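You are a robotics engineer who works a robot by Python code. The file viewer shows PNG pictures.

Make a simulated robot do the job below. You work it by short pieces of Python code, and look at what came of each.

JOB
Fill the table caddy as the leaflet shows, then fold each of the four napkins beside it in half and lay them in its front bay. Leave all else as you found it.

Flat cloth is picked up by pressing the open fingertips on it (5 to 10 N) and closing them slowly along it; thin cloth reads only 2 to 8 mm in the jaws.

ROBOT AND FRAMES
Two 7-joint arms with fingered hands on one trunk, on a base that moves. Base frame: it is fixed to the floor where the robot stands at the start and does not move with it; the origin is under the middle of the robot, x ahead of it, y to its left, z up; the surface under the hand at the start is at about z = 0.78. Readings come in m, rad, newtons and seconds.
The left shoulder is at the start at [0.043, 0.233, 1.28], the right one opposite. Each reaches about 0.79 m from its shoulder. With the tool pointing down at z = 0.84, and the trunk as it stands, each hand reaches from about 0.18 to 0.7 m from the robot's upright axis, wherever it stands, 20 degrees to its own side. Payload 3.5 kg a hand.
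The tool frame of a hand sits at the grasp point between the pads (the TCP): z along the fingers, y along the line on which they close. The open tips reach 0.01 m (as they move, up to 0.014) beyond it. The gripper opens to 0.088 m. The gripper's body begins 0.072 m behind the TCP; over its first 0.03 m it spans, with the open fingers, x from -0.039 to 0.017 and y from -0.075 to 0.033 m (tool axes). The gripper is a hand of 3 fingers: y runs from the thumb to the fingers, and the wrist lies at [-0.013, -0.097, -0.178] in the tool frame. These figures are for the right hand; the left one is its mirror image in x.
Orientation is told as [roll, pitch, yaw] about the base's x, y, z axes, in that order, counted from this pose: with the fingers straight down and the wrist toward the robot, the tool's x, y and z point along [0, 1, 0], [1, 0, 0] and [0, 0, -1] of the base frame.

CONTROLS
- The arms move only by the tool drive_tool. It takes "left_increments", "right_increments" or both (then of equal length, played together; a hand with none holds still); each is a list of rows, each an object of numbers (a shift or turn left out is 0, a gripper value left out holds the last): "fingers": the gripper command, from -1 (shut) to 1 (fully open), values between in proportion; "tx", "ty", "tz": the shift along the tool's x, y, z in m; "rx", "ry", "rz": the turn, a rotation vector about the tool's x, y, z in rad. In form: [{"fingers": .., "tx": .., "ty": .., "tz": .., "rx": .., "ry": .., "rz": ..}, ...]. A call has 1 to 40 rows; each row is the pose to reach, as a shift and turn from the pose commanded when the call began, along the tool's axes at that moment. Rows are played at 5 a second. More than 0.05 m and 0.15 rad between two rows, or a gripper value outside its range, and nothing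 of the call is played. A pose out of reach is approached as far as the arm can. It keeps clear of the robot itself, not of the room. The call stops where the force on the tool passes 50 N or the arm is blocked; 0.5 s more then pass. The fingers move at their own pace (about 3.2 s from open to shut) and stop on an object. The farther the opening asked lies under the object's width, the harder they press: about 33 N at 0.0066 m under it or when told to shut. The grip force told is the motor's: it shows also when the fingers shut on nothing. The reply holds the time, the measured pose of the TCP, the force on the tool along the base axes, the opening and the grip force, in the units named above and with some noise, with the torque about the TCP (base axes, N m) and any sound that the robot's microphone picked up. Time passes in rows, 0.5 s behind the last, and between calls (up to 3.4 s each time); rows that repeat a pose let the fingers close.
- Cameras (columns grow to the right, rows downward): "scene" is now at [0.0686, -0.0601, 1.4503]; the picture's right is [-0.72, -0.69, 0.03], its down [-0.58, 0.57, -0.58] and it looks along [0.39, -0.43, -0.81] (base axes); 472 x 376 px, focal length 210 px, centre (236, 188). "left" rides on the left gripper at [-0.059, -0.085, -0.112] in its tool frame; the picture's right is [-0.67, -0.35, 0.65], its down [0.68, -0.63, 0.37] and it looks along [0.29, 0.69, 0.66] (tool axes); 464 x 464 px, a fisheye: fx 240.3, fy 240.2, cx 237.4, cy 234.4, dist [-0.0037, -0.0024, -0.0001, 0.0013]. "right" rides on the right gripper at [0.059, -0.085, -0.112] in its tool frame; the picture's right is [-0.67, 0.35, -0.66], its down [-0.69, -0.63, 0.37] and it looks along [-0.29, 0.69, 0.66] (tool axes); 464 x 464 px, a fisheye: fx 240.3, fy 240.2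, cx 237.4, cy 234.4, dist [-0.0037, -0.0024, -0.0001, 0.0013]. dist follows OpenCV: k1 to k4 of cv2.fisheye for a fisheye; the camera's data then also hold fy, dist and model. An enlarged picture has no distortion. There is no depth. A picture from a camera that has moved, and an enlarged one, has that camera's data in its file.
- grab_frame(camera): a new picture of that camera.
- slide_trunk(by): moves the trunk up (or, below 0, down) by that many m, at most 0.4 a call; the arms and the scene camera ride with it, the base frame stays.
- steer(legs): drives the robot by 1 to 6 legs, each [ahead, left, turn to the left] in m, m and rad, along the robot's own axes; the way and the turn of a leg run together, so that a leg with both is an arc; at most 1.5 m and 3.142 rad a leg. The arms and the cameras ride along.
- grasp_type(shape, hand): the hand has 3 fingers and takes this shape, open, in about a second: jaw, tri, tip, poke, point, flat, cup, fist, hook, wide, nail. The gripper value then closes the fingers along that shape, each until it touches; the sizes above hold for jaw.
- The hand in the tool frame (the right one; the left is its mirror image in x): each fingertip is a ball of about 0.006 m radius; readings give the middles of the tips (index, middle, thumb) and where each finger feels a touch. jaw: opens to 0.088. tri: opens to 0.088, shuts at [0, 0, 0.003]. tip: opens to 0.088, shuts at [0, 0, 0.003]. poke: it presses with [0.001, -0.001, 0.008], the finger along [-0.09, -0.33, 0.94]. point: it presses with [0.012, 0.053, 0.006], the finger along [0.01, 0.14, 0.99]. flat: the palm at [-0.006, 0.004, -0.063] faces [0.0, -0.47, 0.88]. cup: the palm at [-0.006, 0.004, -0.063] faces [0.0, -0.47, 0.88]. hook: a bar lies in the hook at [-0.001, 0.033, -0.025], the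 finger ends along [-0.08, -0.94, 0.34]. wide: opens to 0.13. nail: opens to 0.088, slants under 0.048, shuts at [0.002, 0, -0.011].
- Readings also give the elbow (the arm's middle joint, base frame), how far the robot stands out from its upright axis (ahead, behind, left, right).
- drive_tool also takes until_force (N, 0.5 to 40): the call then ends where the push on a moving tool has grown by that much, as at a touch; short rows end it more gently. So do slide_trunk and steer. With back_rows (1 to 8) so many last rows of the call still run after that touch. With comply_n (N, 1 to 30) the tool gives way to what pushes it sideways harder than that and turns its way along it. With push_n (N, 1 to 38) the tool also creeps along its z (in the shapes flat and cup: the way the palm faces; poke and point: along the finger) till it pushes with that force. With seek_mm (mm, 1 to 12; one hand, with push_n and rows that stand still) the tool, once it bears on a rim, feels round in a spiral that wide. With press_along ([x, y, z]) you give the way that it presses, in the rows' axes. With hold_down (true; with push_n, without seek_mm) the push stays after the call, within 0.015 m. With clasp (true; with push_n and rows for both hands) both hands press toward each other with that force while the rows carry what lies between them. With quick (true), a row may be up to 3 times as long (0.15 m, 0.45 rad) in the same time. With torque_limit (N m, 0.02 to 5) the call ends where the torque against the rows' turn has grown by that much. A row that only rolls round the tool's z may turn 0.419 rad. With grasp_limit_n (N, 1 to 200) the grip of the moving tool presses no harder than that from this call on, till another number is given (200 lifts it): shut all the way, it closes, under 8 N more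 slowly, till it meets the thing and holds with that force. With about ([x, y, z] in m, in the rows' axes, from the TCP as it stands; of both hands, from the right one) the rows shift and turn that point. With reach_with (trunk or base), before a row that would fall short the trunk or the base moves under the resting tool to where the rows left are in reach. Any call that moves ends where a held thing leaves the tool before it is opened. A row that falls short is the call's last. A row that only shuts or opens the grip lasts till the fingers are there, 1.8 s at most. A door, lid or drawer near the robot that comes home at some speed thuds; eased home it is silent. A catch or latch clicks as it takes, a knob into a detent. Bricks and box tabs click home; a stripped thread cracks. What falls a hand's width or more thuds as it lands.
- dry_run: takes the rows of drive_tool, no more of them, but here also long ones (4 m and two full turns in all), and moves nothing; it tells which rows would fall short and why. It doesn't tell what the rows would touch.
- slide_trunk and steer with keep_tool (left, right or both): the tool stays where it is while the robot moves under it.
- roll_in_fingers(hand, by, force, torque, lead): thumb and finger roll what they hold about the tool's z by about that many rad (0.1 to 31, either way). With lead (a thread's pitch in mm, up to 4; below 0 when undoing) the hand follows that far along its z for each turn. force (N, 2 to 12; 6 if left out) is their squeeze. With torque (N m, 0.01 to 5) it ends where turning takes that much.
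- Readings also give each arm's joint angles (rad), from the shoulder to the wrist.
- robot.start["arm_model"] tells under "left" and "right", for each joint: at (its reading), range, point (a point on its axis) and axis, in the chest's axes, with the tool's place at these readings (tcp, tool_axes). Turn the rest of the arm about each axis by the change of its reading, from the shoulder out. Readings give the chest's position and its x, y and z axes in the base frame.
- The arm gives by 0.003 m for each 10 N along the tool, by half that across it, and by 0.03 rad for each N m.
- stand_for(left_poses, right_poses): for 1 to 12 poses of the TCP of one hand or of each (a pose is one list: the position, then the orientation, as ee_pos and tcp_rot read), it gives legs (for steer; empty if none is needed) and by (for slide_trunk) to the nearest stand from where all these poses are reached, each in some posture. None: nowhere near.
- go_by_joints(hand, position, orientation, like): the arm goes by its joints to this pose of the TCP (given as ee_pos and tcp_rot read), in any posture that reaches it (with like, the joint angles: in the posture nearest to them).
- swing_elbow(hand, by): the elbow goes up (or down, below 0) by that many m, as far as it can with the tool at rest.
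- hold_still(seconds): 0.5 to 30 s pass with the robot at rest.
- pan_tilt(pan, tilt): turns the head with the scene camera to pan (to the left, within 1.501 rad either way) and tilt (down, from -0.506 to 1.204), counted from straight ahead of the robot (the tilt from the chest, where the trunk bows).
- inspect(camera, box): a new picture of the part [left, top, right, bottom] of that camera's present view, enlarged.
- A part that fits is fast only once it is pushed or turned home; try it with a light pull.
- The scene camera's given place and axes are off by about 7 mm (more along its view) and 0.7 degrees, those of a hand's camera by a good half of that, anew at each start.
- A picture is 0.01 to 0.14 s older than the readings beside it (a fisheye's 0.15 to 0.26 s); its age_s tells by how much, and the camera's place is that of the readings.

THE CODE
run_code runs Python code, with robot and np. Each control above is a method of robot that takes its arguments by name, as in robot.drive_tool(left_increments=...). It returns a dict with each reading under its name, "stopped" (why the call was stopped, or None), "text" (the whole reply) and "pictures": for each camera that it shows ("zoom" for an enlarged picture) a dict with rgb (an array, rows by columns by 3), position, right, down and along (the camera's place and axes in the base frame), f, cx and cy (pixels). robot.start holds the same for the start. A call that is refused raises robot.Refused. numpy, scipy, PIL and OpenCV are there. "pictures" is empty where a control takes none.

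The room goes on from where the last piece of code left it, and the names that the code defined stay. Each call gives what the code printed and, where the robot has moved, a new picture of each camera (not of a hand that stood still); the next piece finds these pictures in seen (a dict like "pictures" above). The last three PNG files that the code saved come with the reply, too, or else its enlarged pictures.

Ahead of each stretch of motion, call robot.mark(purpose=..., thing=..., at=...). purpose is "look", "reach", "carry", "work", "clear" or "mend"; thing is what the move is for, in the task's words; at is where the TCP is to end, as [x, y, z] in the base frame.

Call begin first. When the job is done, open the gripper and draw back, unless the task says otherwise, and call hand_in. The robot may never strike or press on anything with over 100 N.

Request:
begin()

```text
The code runs in /workdir/runs/start0.
clock: 0.0
left_ee_pos: [0.5148, -0.098, 1.0967]
left_tcp_rot: [0.002, -0.002, 0.0]
left_wrist_force: [0.0, 0.0, 0.0]
left_wrist_torque: [0.0, 0.0, 0.0]
left_opening: 0.0876
left_grasp_force: 0.0
left_shape: jaw
left_fingertips: [[-0.0053, 0.0485, 0.0016], [0.0099, 0.0495, 0.0027], [0.0, -0.0502, 0.0007]]
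left_joint angles: [1.855, 0.318, -1.581, 1.386, 1.625, -1.485, 2.009]
left_elbow: [0.335, 0.185, 1.341]
right_ee_pos: [0.3384, -0.4483, 0.9471]
right_tcp_rot: [-0.002, 0.0, 0.002]
right_wrist_force: [0.0, 0.0, 0.0]
right_wrist_torque: [0.0, 0.0, 0.0]
right_opening: 0.0876
right_grasp_force: 0.1
right_shape: jaw
right_fingertips: [[0.0045, 0.0492, 0.0017], [-0.0094, 0.0502, 0.0024], [-0.0001, -0.0498, 0.0009]]
right_joint angles: [-0.435, 1.765, -0.166, 2.11, 0.819, -0.51, 1.204]
right_elbow: [0.027, -0.539, 1.303]
trunk travel left (down, up): [-0.332, 0.123]
robot x, y, heading: [0.0016, 0.0007, 0.0]
stands out: [0.58, 0.23, 0.3, 0.61]
chest position: [-0.0151, -0.0026, 1.2566]
chest axes: [[0.9991, 0.0001, -0.0435], [0.0, 1.0, 0.0021], [0.0435, -0.0021, 0.9991]]
head pan, tilt: [-0.803, 0.92]
at 0 s; pictures: scene, right, left
```

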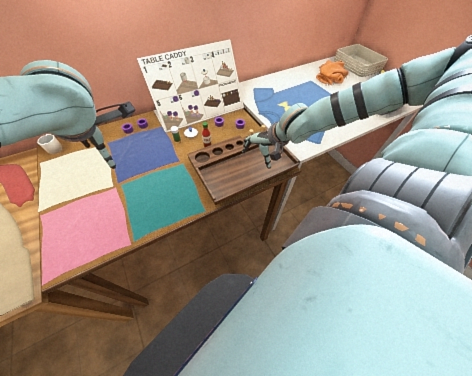

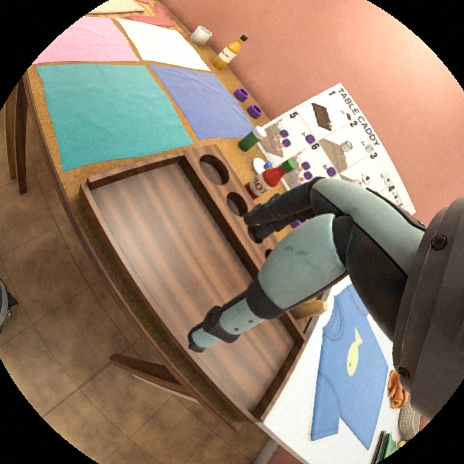

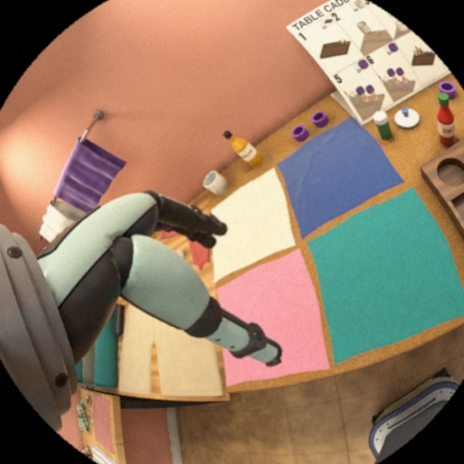

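```python
from PIL import Image
import json
def save(r, name, key='zoom', scale=1):
    p = r['pictures'][key] if 'pictures' in r else r[key]
    im = Image.fromarray(np.asarray(p['rgb']).astype(np.uint8))
    if scale!=1: im = im.resize((int(im.width*scale), int(im.height*scale)), Image.LANCZOS)
    im.save(name); return p
r = robot.inspect(camera='scene', box=[130,35,250,135]); z1=save(r,'a.png')
print({k:v for k,v in z1.items() if k!='rgb'}, z1['rgb'].shape)
r = robot.inspect(camera='scene', box=[160,105,310,210]); z2=save(r,'b.png')
r = robot.inspect(camera='left', box=[280,0,464,150]); z3=save(r,'c.png')
print(robot.start.keys())
print(robot.start['arm_model'])
```

```text
{'position': array([ 0.0686, -0.0601,  1.4503]), 'right': array([-0.7185, -0.6949,  0.0299]), 'down': array([-0.5788,  0.5736, -0.5796]), 'along': array([ 0.3857, -0.4337, -0.8143]), 'f': 790.9, 'cx': 409.0, 'cy': 575.3, 'age_s': 0.035} (376, 472, 3)
dict_keys(['stopped', 'text', 'clock', 'left_ee_pos', 'left_tcp_rot', 'left_wrist_force', 'left_wrist_torque', 'left_opening', 'left_grasp_force', 'left_shape', 'left_fingertips', 'left_joint angles', 'left_elbow', 'right_ee_pos', 'right_tcp_rot', 'right_wrist_force', 'right_wrist_torque', 'right_opening', 'right_grasp_force', 'right_shape', 'right_fingertips', 'right_joint angles', 'right_elbow', 'trunk travel left (down, up)', 'robot x, y, heading', 'stands out', 'chest position', 'chest axes', 'head pan, tilt', 'pictures', 'arm_model'])
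{'left': {'at': [1.85459, 0.31695, -1.58162, 1.38632, 1.62455, -1.48545, 2.00887], 'range': [[-1.15192, 2.96706], [-0.40143, 2.56563], [-2.56563, 2.56563], [0.03491, 2.51327], [-2.86234, 2.86234], [-2.86234, 2.86234], [-3.00197, 3.00197]], 'point': [[0.0376, 0.1756, 0.0008], [0.0567, 0.2355, 0.025], [0.1434, 0.2295, 0.0498], [0.3461, 0.1881, 0.099], [0.3912, 0.1043, 0.0861], [0.4292, -0.0803, 0.0388], [0.4642, -0.0805, -0.0035]], 'axis': [[0.0005, -0.9559, -0.2936], [-0.2817, -0.2818, 0.9172], [-0.9594, 0.066, -0.2744], [0.2815, 0.2921, -0.914], [-0.1954, 0.95, 0.2434], [-0.9232, 0.3664, -0.1164], [-0.6381, 0.0021, 0.77]], 'slides': [False, False, False, False, False, False, False], 'tcp': [0.5342, -0.0935, -0.1343], 'tool_axes': [[-0.0007, 1.0, -0.0032], [0.9989, 0.0008, 0.0462], [0.0462, -0.0032, -0.9989]]}, 'right': {'at': [-0.43459, 1.7647, -0.1665, 2.10958, 0.81891, -0.50876, 1.20393], 'range': [[-1.15192, 2.96706], [-0.40143, 2.56563], [-2.56563, 2.56563], [0.03491, 2.51327], [-2.86234, 2.86234], [-2.86234, 2.86234], [-3.00197, 3.00197]], 'point': [[0.0376, -0.1704, 0.0015], [0.0292, -0.2373, 0.0034], [0.0251, -0.3256, 0.0218], [0.0395, -0.5361, 0.0491], [0.1176, -0.5286, -0.006], [0.2599, -0.4563, -0.117], [0.2949, -0.4565, -0.1594]], 'axis': [[-0.0006, -0.9547, 0.2975], [-0.9078, 0.1253, 0.4003], [-0.045, -0.9779, 0.2041], [0.5618, 0.1442, 0.8146], [0.7322, 0.3718, -0.5707], [0.9421, -0.3087, 0.131], [0.637, -0.0035, -0.7709]], 'slides': [False, False, False, False, False, False, False], 'tcp': [0.3646, -0.4444, -0.2904], 'tool_axes': [[-0.0012, 1.0, -0.0055], [0.999, 0.0014, 0.0448], [0.0448, -0.0054, -0.999]]}}
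at 0 s; pictures: a.png, b.png, c.png
```

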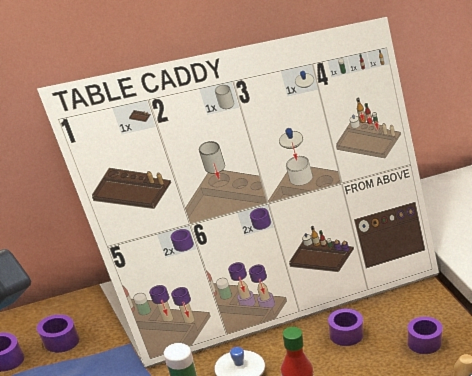

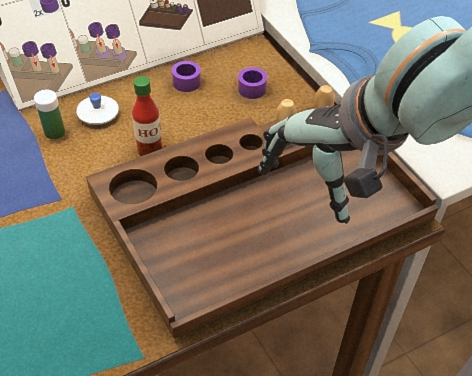

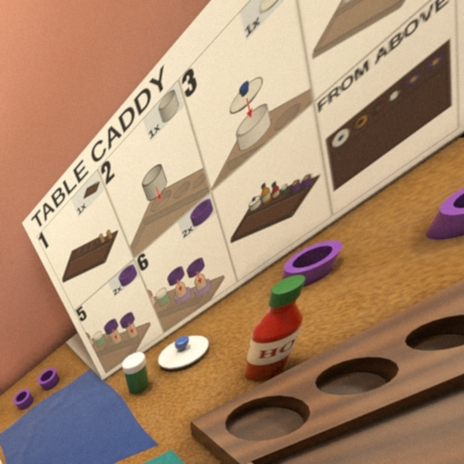

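```python
r = robot.inspect(camera='scene', box=[200,40,245,85]); save(r,'a.png',scale=2)
r = robot.inspect(camera='scene', box=[198,75,243,120]); save(r,'b.png',scale=2)
r = robot.inspect(camera='scene', box=[152,80,205,130]); save(r,'c.png',scale=2)
```

```text
at 0 s; pictures: a.png, b.png, c.png
```

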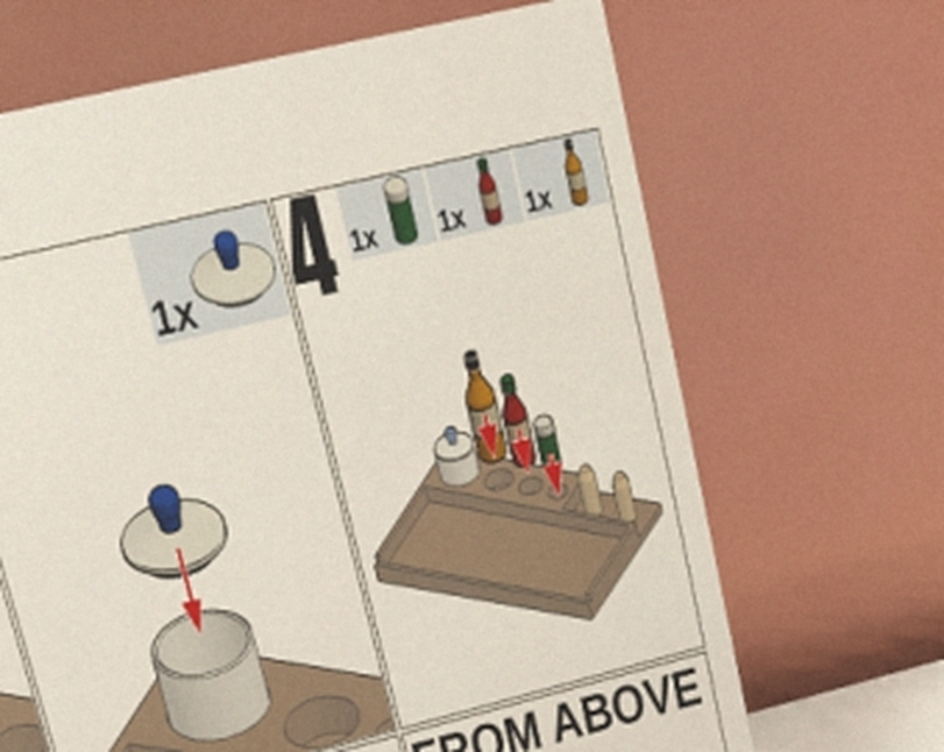

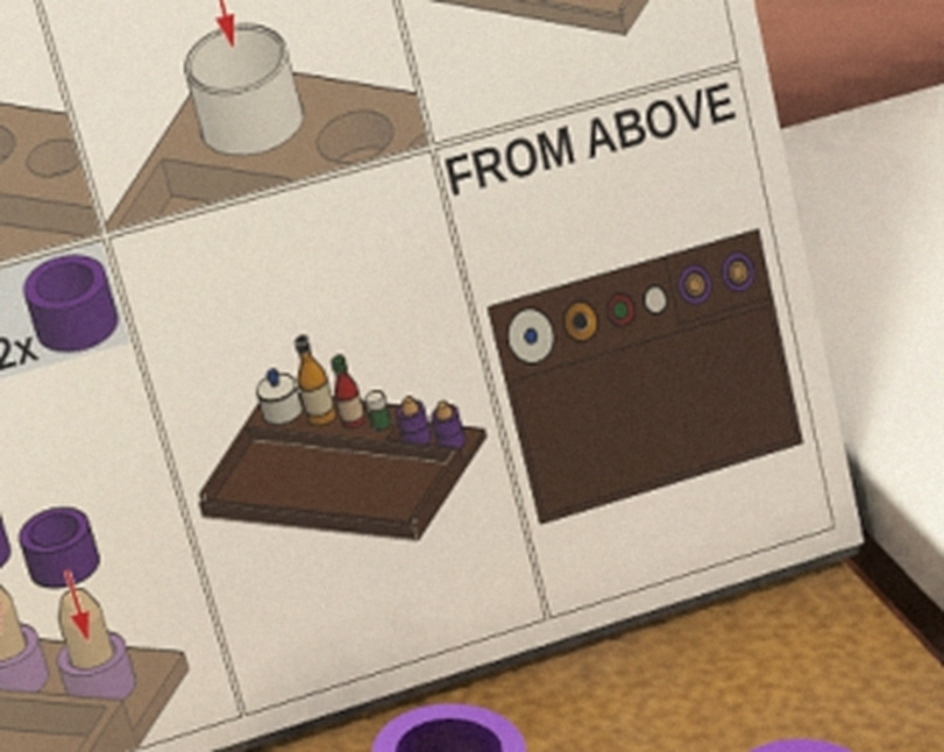

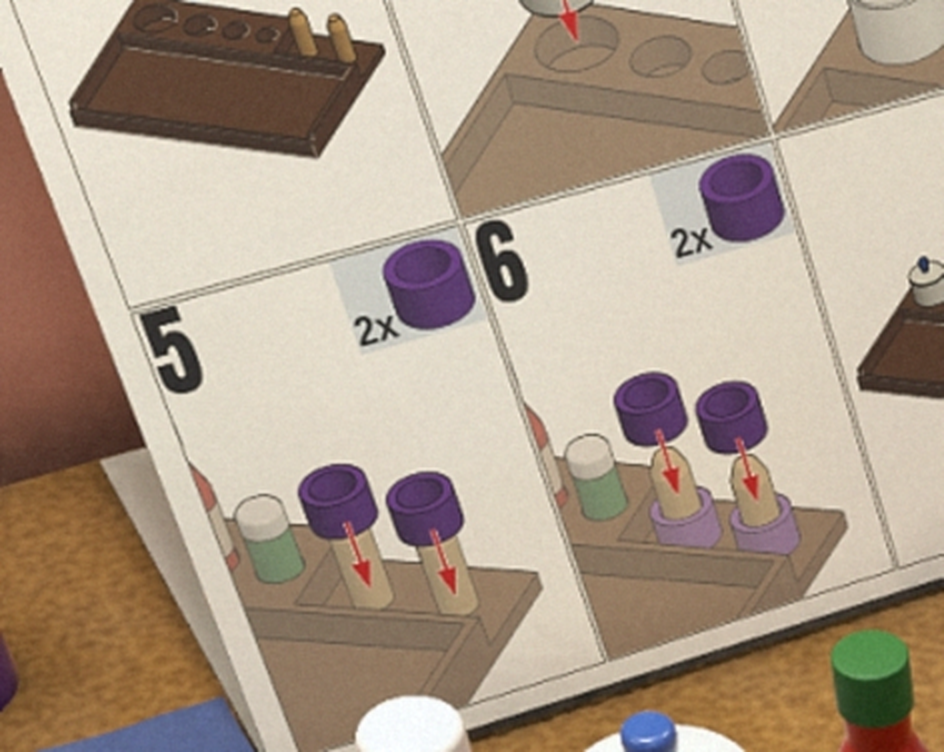

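```python
r = robot.inspect(camera='scene', box=[160,50,215,100]); save(r,'a.png',scale=2)
r = robot.inspect(camera='right', box=[260,70,420,230]); save(r,'b.png',scale=2)
r = robot.inspect(camera='right', box=[120,0,290,150]); save(r,'c.png',scale=2)
```

```text
at 0 s; pictures: a.png, b.png, c.png
```

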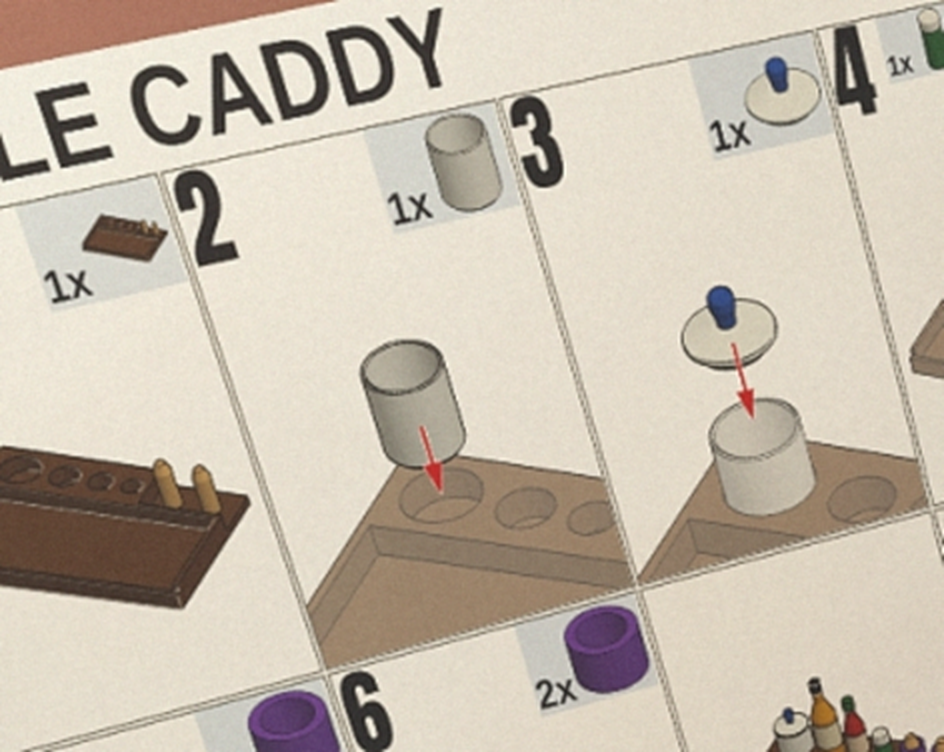

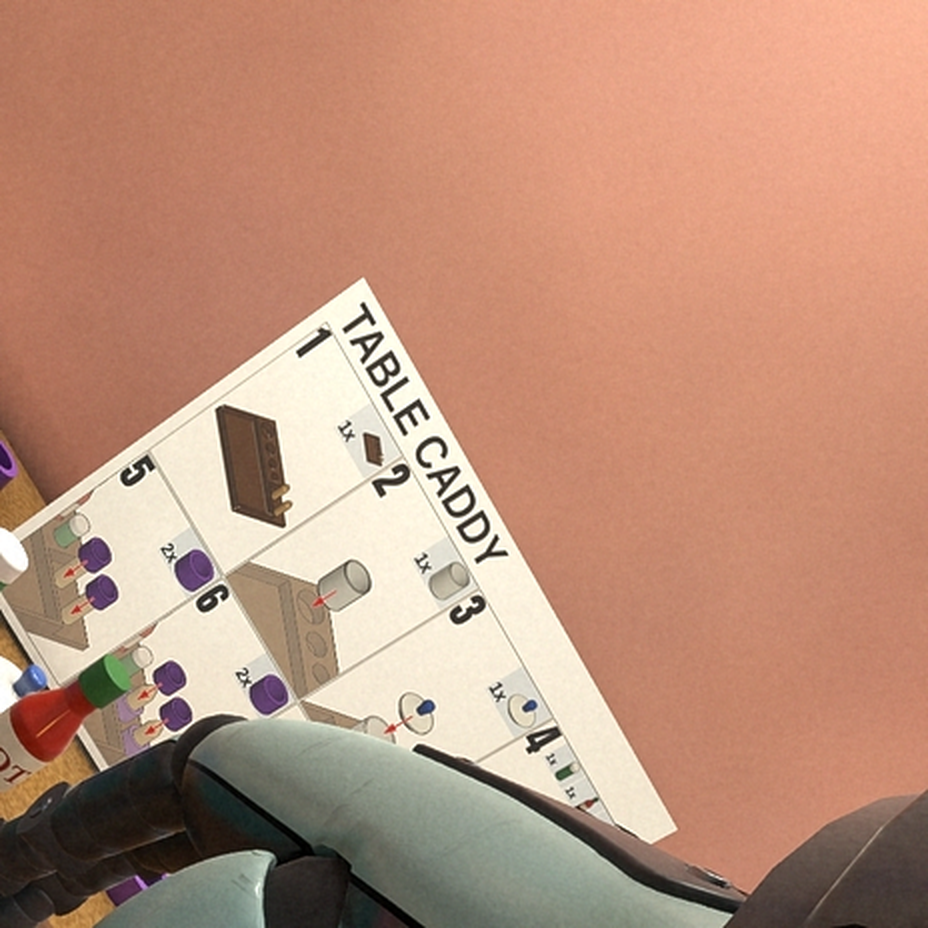

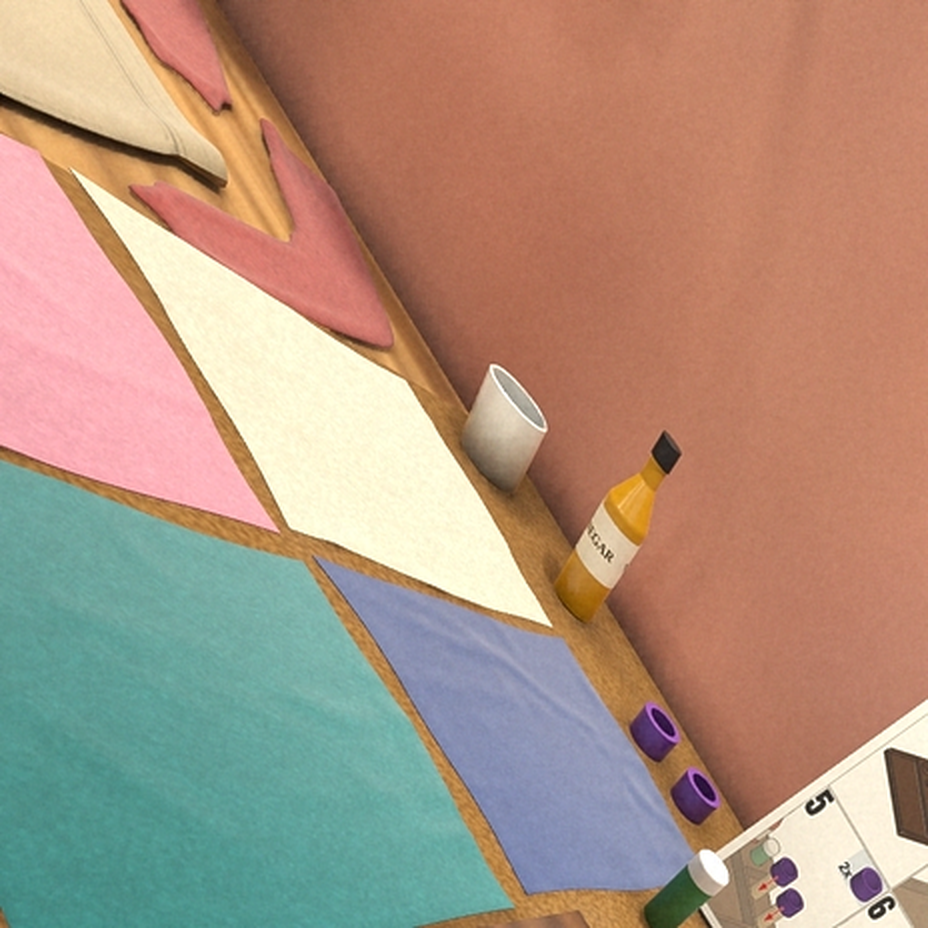

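```python
import cv2
from scipy.spatial.transform import Rotation as Rot
np.set_printoptions(precision=4, suppress=True, linewidth=160)
def axes(p): return np.array([p['right'],p['down'],p['along']],float)
def isfish(p): return p.get('dist') is not None and 'fish' in str(p.get('model','')).lower()
def proj(p,X):
    X=np.asarray(X,float); c=(X-np.array(p['position']))@axes(p).T
    if isfish(p):
        r=np.hypot(c[...,0],c[...,1]); th=np.arctan2(r,c[...,2]); k=p['dist']
        td=th*(1+k[0]*th**2+k[1]*th**4+k[2]*th**6+k[3]*th**8); s=td/np.maximum(r,1e-9)
        return np.stack([p['f']*c[...,0]*s+p['cx'],p.get('fy',p['f'])*c[...,1]*s+p['cy']],-1)
    z=np.where(c[...,2]>1e-6,c[...,2],1e-6)
    return np.stack([p['f']*c[...,0]/z+p['cx'],p['f']*c[...,1]/z+p['cy']],-1)
def ray(p,u,v):
    x=(u-p['cx'])/p['f']; y=(v-p['cy'])/p.get('fy',p['f'])
    if isfish(p):
        td=np.hypot(x,y); th=td; k=p['dist']
        for _ in range(10): th=td/(1+k[0]*th**2+k[1]*th**4+k[2]*th**6+k[3]*th**8)
        d=np.array([np.sin(th)*x/max(td,1e-9),np.sin(th)*y/max(td,1e-9),np.cos(th)])
    else: d=np.array([x,y,1.])
    d=d@axes(p); return np.array(p['position'],float), d/np.linalg.norm(d)
def onz(p,u,v,z):
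    o,d=ray(p,u,v); return o+d*(z-o[2])/d[2]
def tri(obs):
    A=np.zeros((3,3));b=np.zeros(3); rs=[ray(*o) for o in obs]
    for o,d in rs:
        M=np.eye(3)-np.outer(d,d);A+=M;b+=M@o
    X=np.linalg.solve(A,b)
    return X,[round(float(np.linalg.norm((X-o)-d*((X-o)@d))),4) for o,d in rs]
def topdown(ps,x0,x1,y0,y1,z,res=0.001,name=None,grid=0.05):
    if isinstance(ps,dict): ps=[ps]
    xs=np.arange(x1,x0,-res); ys=np.arange(y1,y0,-res)
    X=np.stack([np.repeat(xs[:,None],len(ys),1),np.repeat(ys[None],len(xs),0),np.full((len(xs),len(ys)),z)],-1)
    out=np.zeros((len(xs),len(ys),3),np.uint8)
    for p in ps:
        uv=proj(p,X).astype(np.float32); rgb=np.asarray(p['rgb']).astype(np.uint8)
        im=cv2.remap(rgb,uv[...,0],uv[...,1],cv2.INTER_CUBIC)
        ok=(uv[...,0]>=1)&(uv[...,0]<rgb.shape[1]-2)&(uv[...,1]>=1)&(uv[...,1]<rgb.shape[0]-2)
        out[ok]=im[ok]
    raw=out.copy()
    if grid:
        ov=out.copy()
        for x in np.arange(np.ceil(x0/grid-1e-6)*grid,x1,grid):
            i=int(round((x1-x)/res)); cv2.line(ov,(0,i),(out.shape[1],i),(255,255,255),1)
        for y in np.arange(np.ceil(y0/grid-1e-6)*grid,y1,grid):
            j=int(round((y1-y)/res)); cv2.line(ov,(j,0),(j,out.shape[0]),(255,255,255),1)
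        out=cv2.addWeighted(ov,0.3,out,0.7,0)
        for x in np.arange(np.ceil(x0/grid-1e-6)*grid,x1,grid):
            i=int(round((x1-x)/res)); cv2.putText(out,'%.2f'%x,(0,i-2),0,0.4,(255,255,0),1)
        for y in np.arange(np.ceil(y0/grid-1e-6)*grid,y1,grid):
            j=int(round((y1-y)/res)); cv2.putText(out,'%.2f'%y,(j+2,12),0,0.4,(255,255,0),1)
    if name: Image.fromarray(out).save(name)
    return raw
def zoom(cam,box): return robot.inspect(camera=cam,box=[int(b) for b in box])['pictures']['zoom']
def show(p,name,scale=2):
    im=Image.fromarray(np.asarray(p['rgb']).astype(np.uint8)); im.resize((int(im.width*scale),int(im.height*scale)),Image.LANCZOS).save(name)
S0=robot.start['pictures']
print({k:v for k,v in S0['left'].items() if k!='rgb'})
tiles=[S0['scene']]+[zoom('scene',[x,y,x+118,y+94]) for x in (0,100,200) for y in (90,170,240)]
topdown(tiles,0.1,0.9,-0.85,0.45,0.78,0.001,'a.png')
topdown(S0['left'],0.1,0.9,-0.85,0.45,0.78,0.001,'b.png')
topdown(S0['right'],0.1,0.9,-0.85,0.45,0.78,0.001,'c.png')
```

```text
{'position': array([ 0.4293, -0.157 ,  1.2075]), 'right': array([-0.3482, -0.6692, -0.6565]), 'down': array([-0.6283,  0.6864, -0.3662]), 'along': array([ 0.6957,  0.2849, -0.6595]), 'f': 240.3, 'cx': 237.4, 'cy': 234.4, 'fy': 240.2, 'dist': array([-0.0037, -0.0024, -0.0001,  0.0013]), 'model': 'fisheye', 'age_s': 0.232}
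at 0 s; pictures: a.png, b.png, c.png
```

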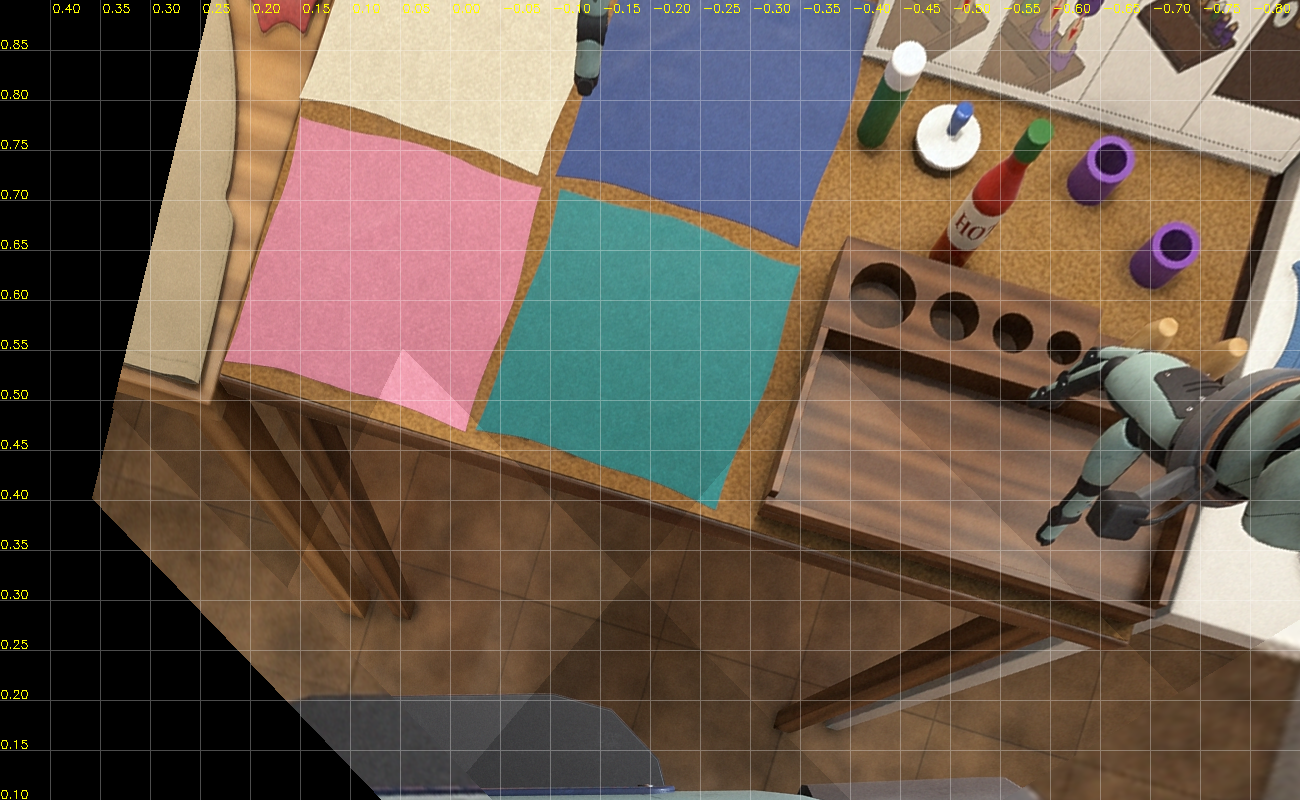

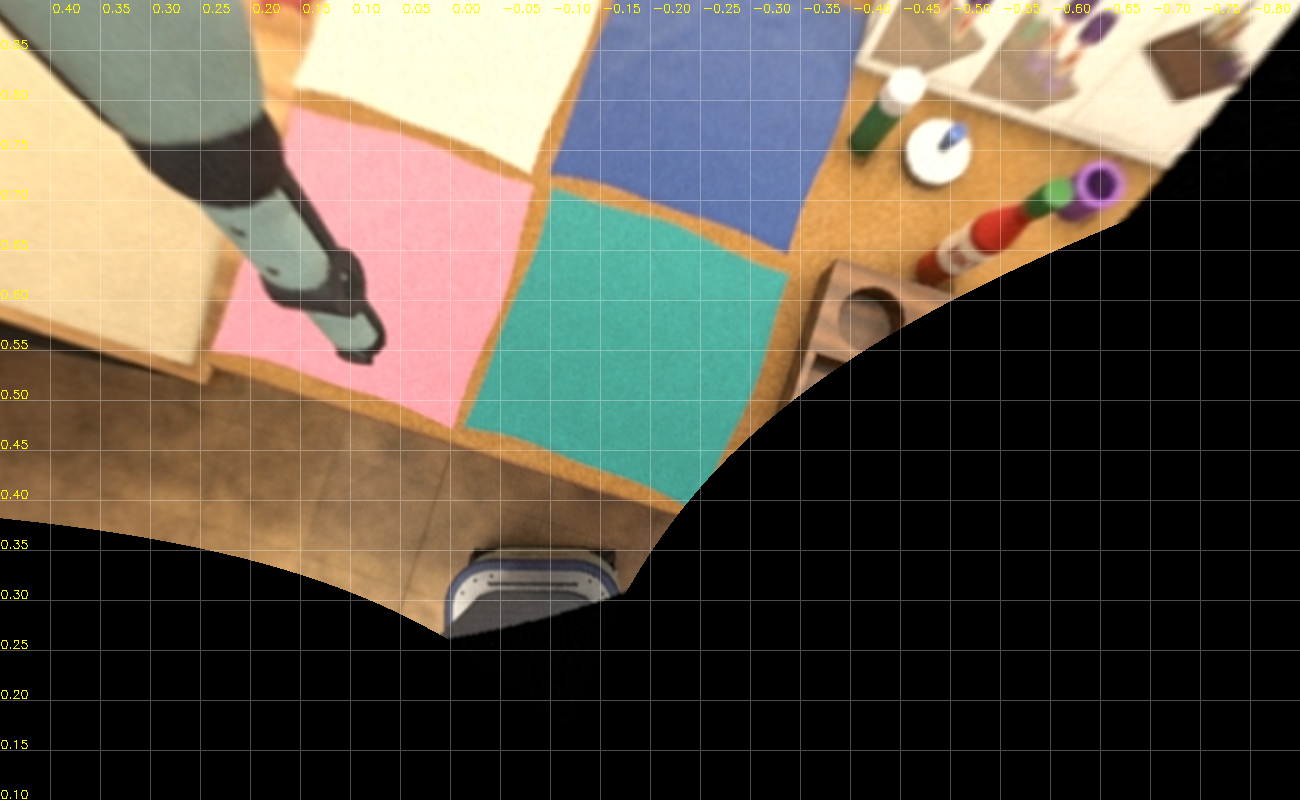

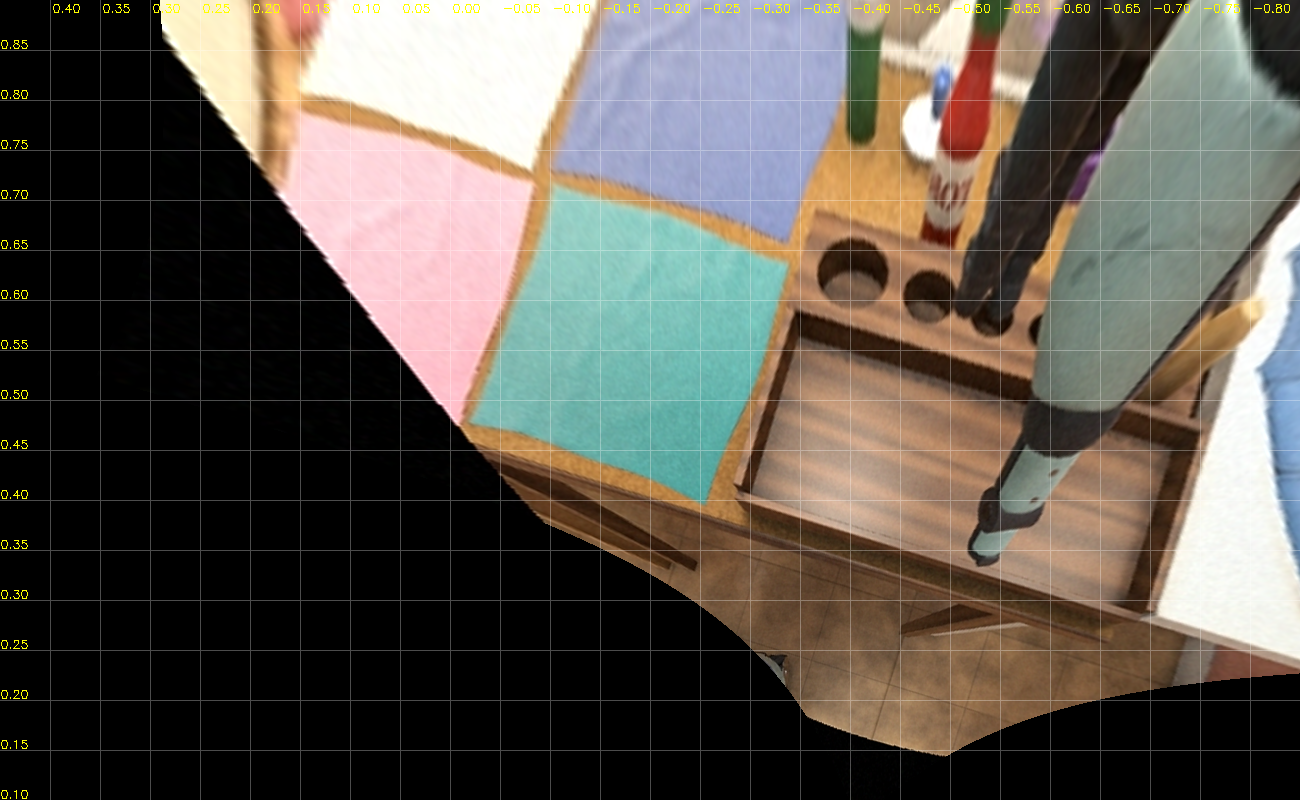

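```python
TH=-0.283
Rt=Rot.from_euler('z',TH).as_matrix()   # table axes in base
def T2B(p): return Rt@np.asarray(p,float)
def B2T(p): return Rt.T@np.asarray(p,float)
def toT(p):
    q=dict(p)
    for k in ('position','right','down','along'): q[k]=B2T(p[k])
    return q
ZL1=zoom('left',[190,110,340,210]); show(ZL1,'a.png')
ZS1=zoom('scene',[25,95,165,180]); show(ZS1,'b.png')
topdown([toT(t) for t in tiles],0.35,1.2,-0.7,0.5,0.78,0.001,'c.png')
```

```text
at 0 s; pictures: a.png, b.png, c.png
```

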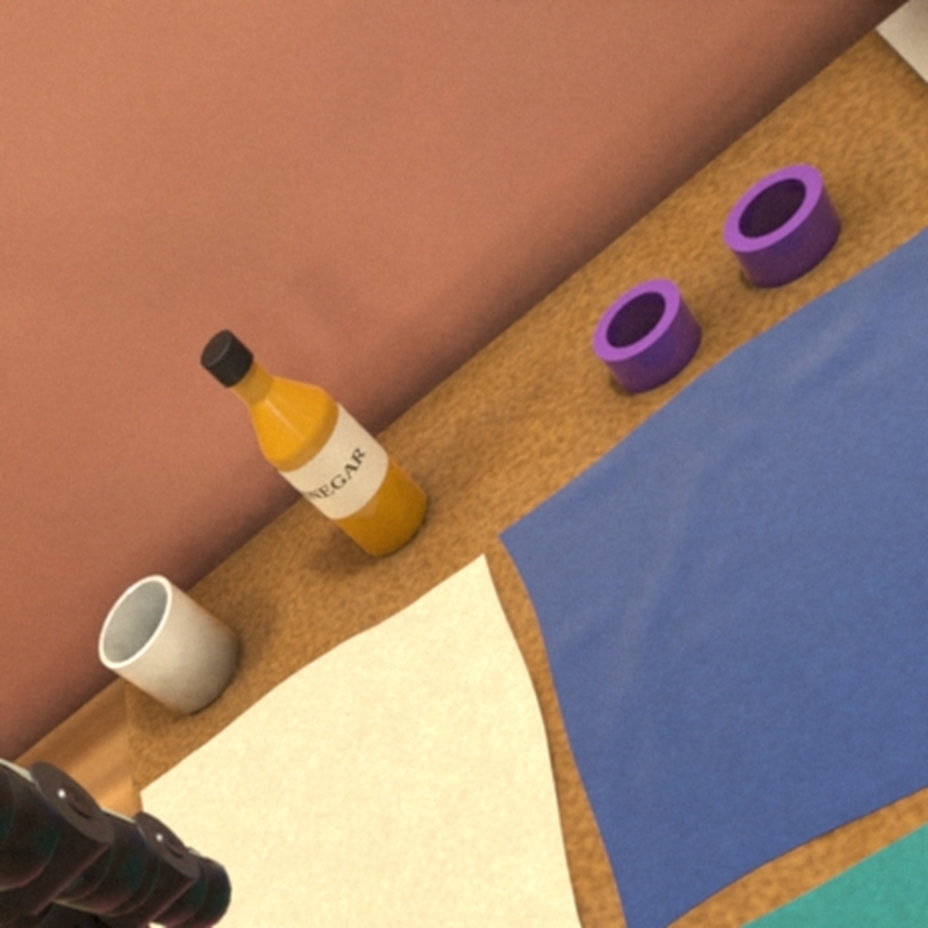

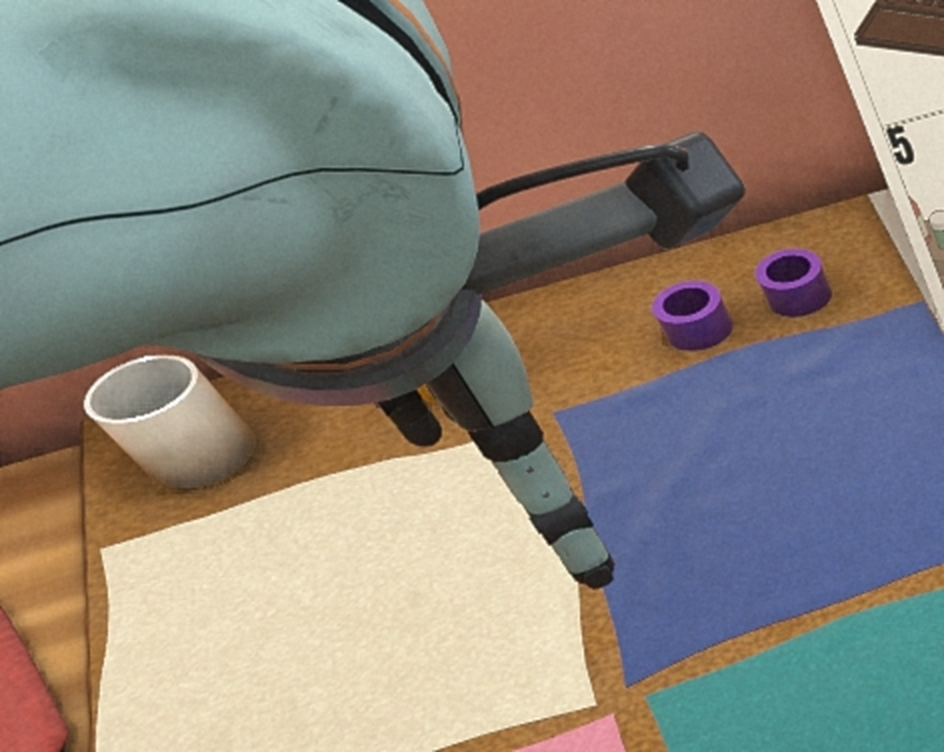

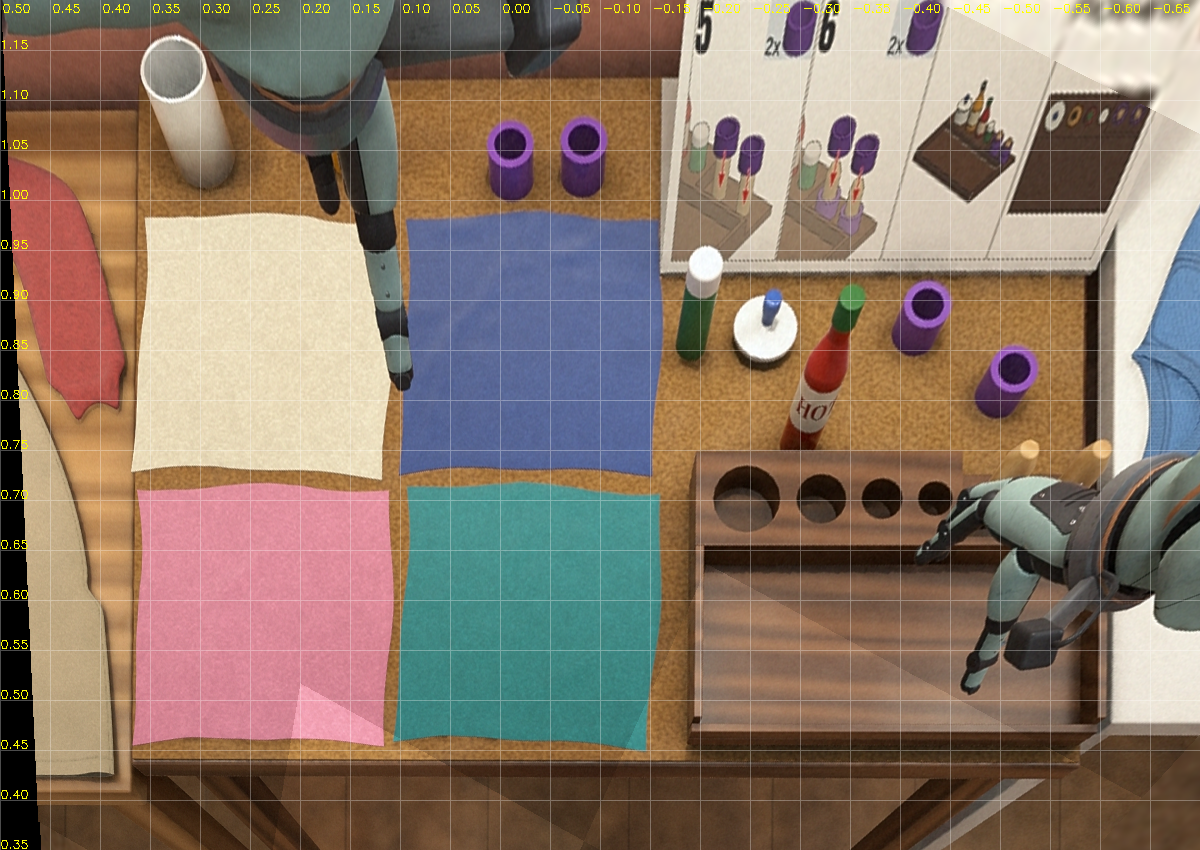

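```python
R0=np.array([[0,1,0],[1,0,0],[0,0,-1.]]).T
def rpy2R(rpy): return Rot.from_euler('xyz',rpy).as_matrix()@R0
def R2rpy(R): return Rot.from_matrix(R@R0.T).as_euler('xyz')
def pose(u,v,z,yaw=0,pitch=0): return [float(x) for x in T2B([u,v,z])]+[0,pitch,TH+yaw]
def sf(l=None,r=None):
    kw={}
    if l: kw['left_poses']=l
    if r: kw['right_poses']=r
    try:
        o=robot.stand_for(**kw); print(o['text'] if o else None)
        return o
    except robot.Refused as e: print('ref',e)
sf([pose(1.04,0.293,0.83)])
sf([pose(1.04,0.293,0.83),pose(1.03,0.15,0.92),pose(0.68,-0.235,0.85),pose(0.68,-0.305,0.95)])
sf(None,[pose(1.025,-0.01,0.80),pose(0.68,-0.535,0.85)])
sf([pose(1.04,0.293,0.83),pose(1.03,0.15,0.92),pose(0.68,-0.235,0.85),pose(0.68,-0.305,0.95)],[pose(1.025,-0.01,0.80),pose(0.68,-0.535,0.85)])
# triangulate
def Z(p,u,v,s=2): return (p,(u+0.5)/s-0.5,(v+0.5)/s-0.5)
for n,a,b in [('cup top',(136,622),(141,389)),('ringA',(636,320),(687,301)),('ringB',(774,208),(790,268)),('blue FL',(499,536),(555,412)),('cream FL',(141,791),(101,549))]:
    X,e=tri([Z(ZL1,*a),Z(ZS1,*b)]); print(n,B2T(X),e)
```

```text
legs: [[0.3, -0.075, 0.0], [0.0, 0.0, -0.524]]
by: -0.2
legs: [[0.3, -0.15, 0.0], [0.0, 0.0, -0.524]]
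by: -0.2
legs: [[0.3, -0.075, 0.0], [0.0, 0.0, 0.262]]
by: -0.2
legs: None
by: None
cup top [1.0511 0.2993 0.8317] [0.0009, 0.0009]
ringA [ 0.8314 -0.017   0.9351] [0.0, 0.0]
ringB [ 0.9513 -0.0776  0.8516] [0.0034, 0.0034]
blue FL [0.935  0.0859 0.8141] [0.0004, 0.0004]
cream FL [0.9871 0.3568 0.7793] [0.0021, 0.0021]
at 0 s; pictures: scene
```

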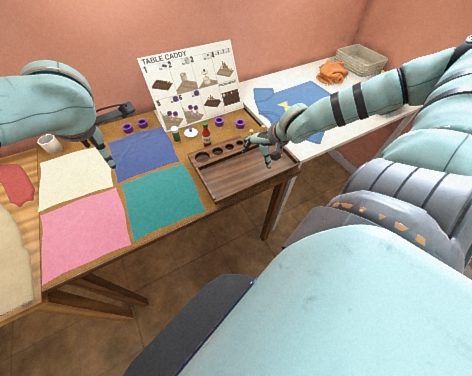

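```python
import time
t0=time.time()
tilesR=[zoom('right',[x,y,x+130,y+130]) for (x,y) in [(20,0),(130,0),(200,70),(30,90),(130,110),(70,200),(170,250),(230,270),(180,330)]]
tilesL=[zoom('left',[x,y,x+130,y+130]) for (x,y) in [(190,110),(280,70),(334,70),(200,200),(300,170),(334,170),(210,280),(320,260)]]
print(time.time()-t0)
topdown([toT(t) for t in [S0['right']]+tilesR],0.35,1.2,-0.7,0.5,0.78,0.001,'a.png')
topdown([toT(t) for t in [S0['left']]+tilesL],0.35,1.2,-0.7,0.5,0.78,0.001,'b.png')
```

```text
5.7459986209869385
at 0 s; pictures: a.png, b.png
```

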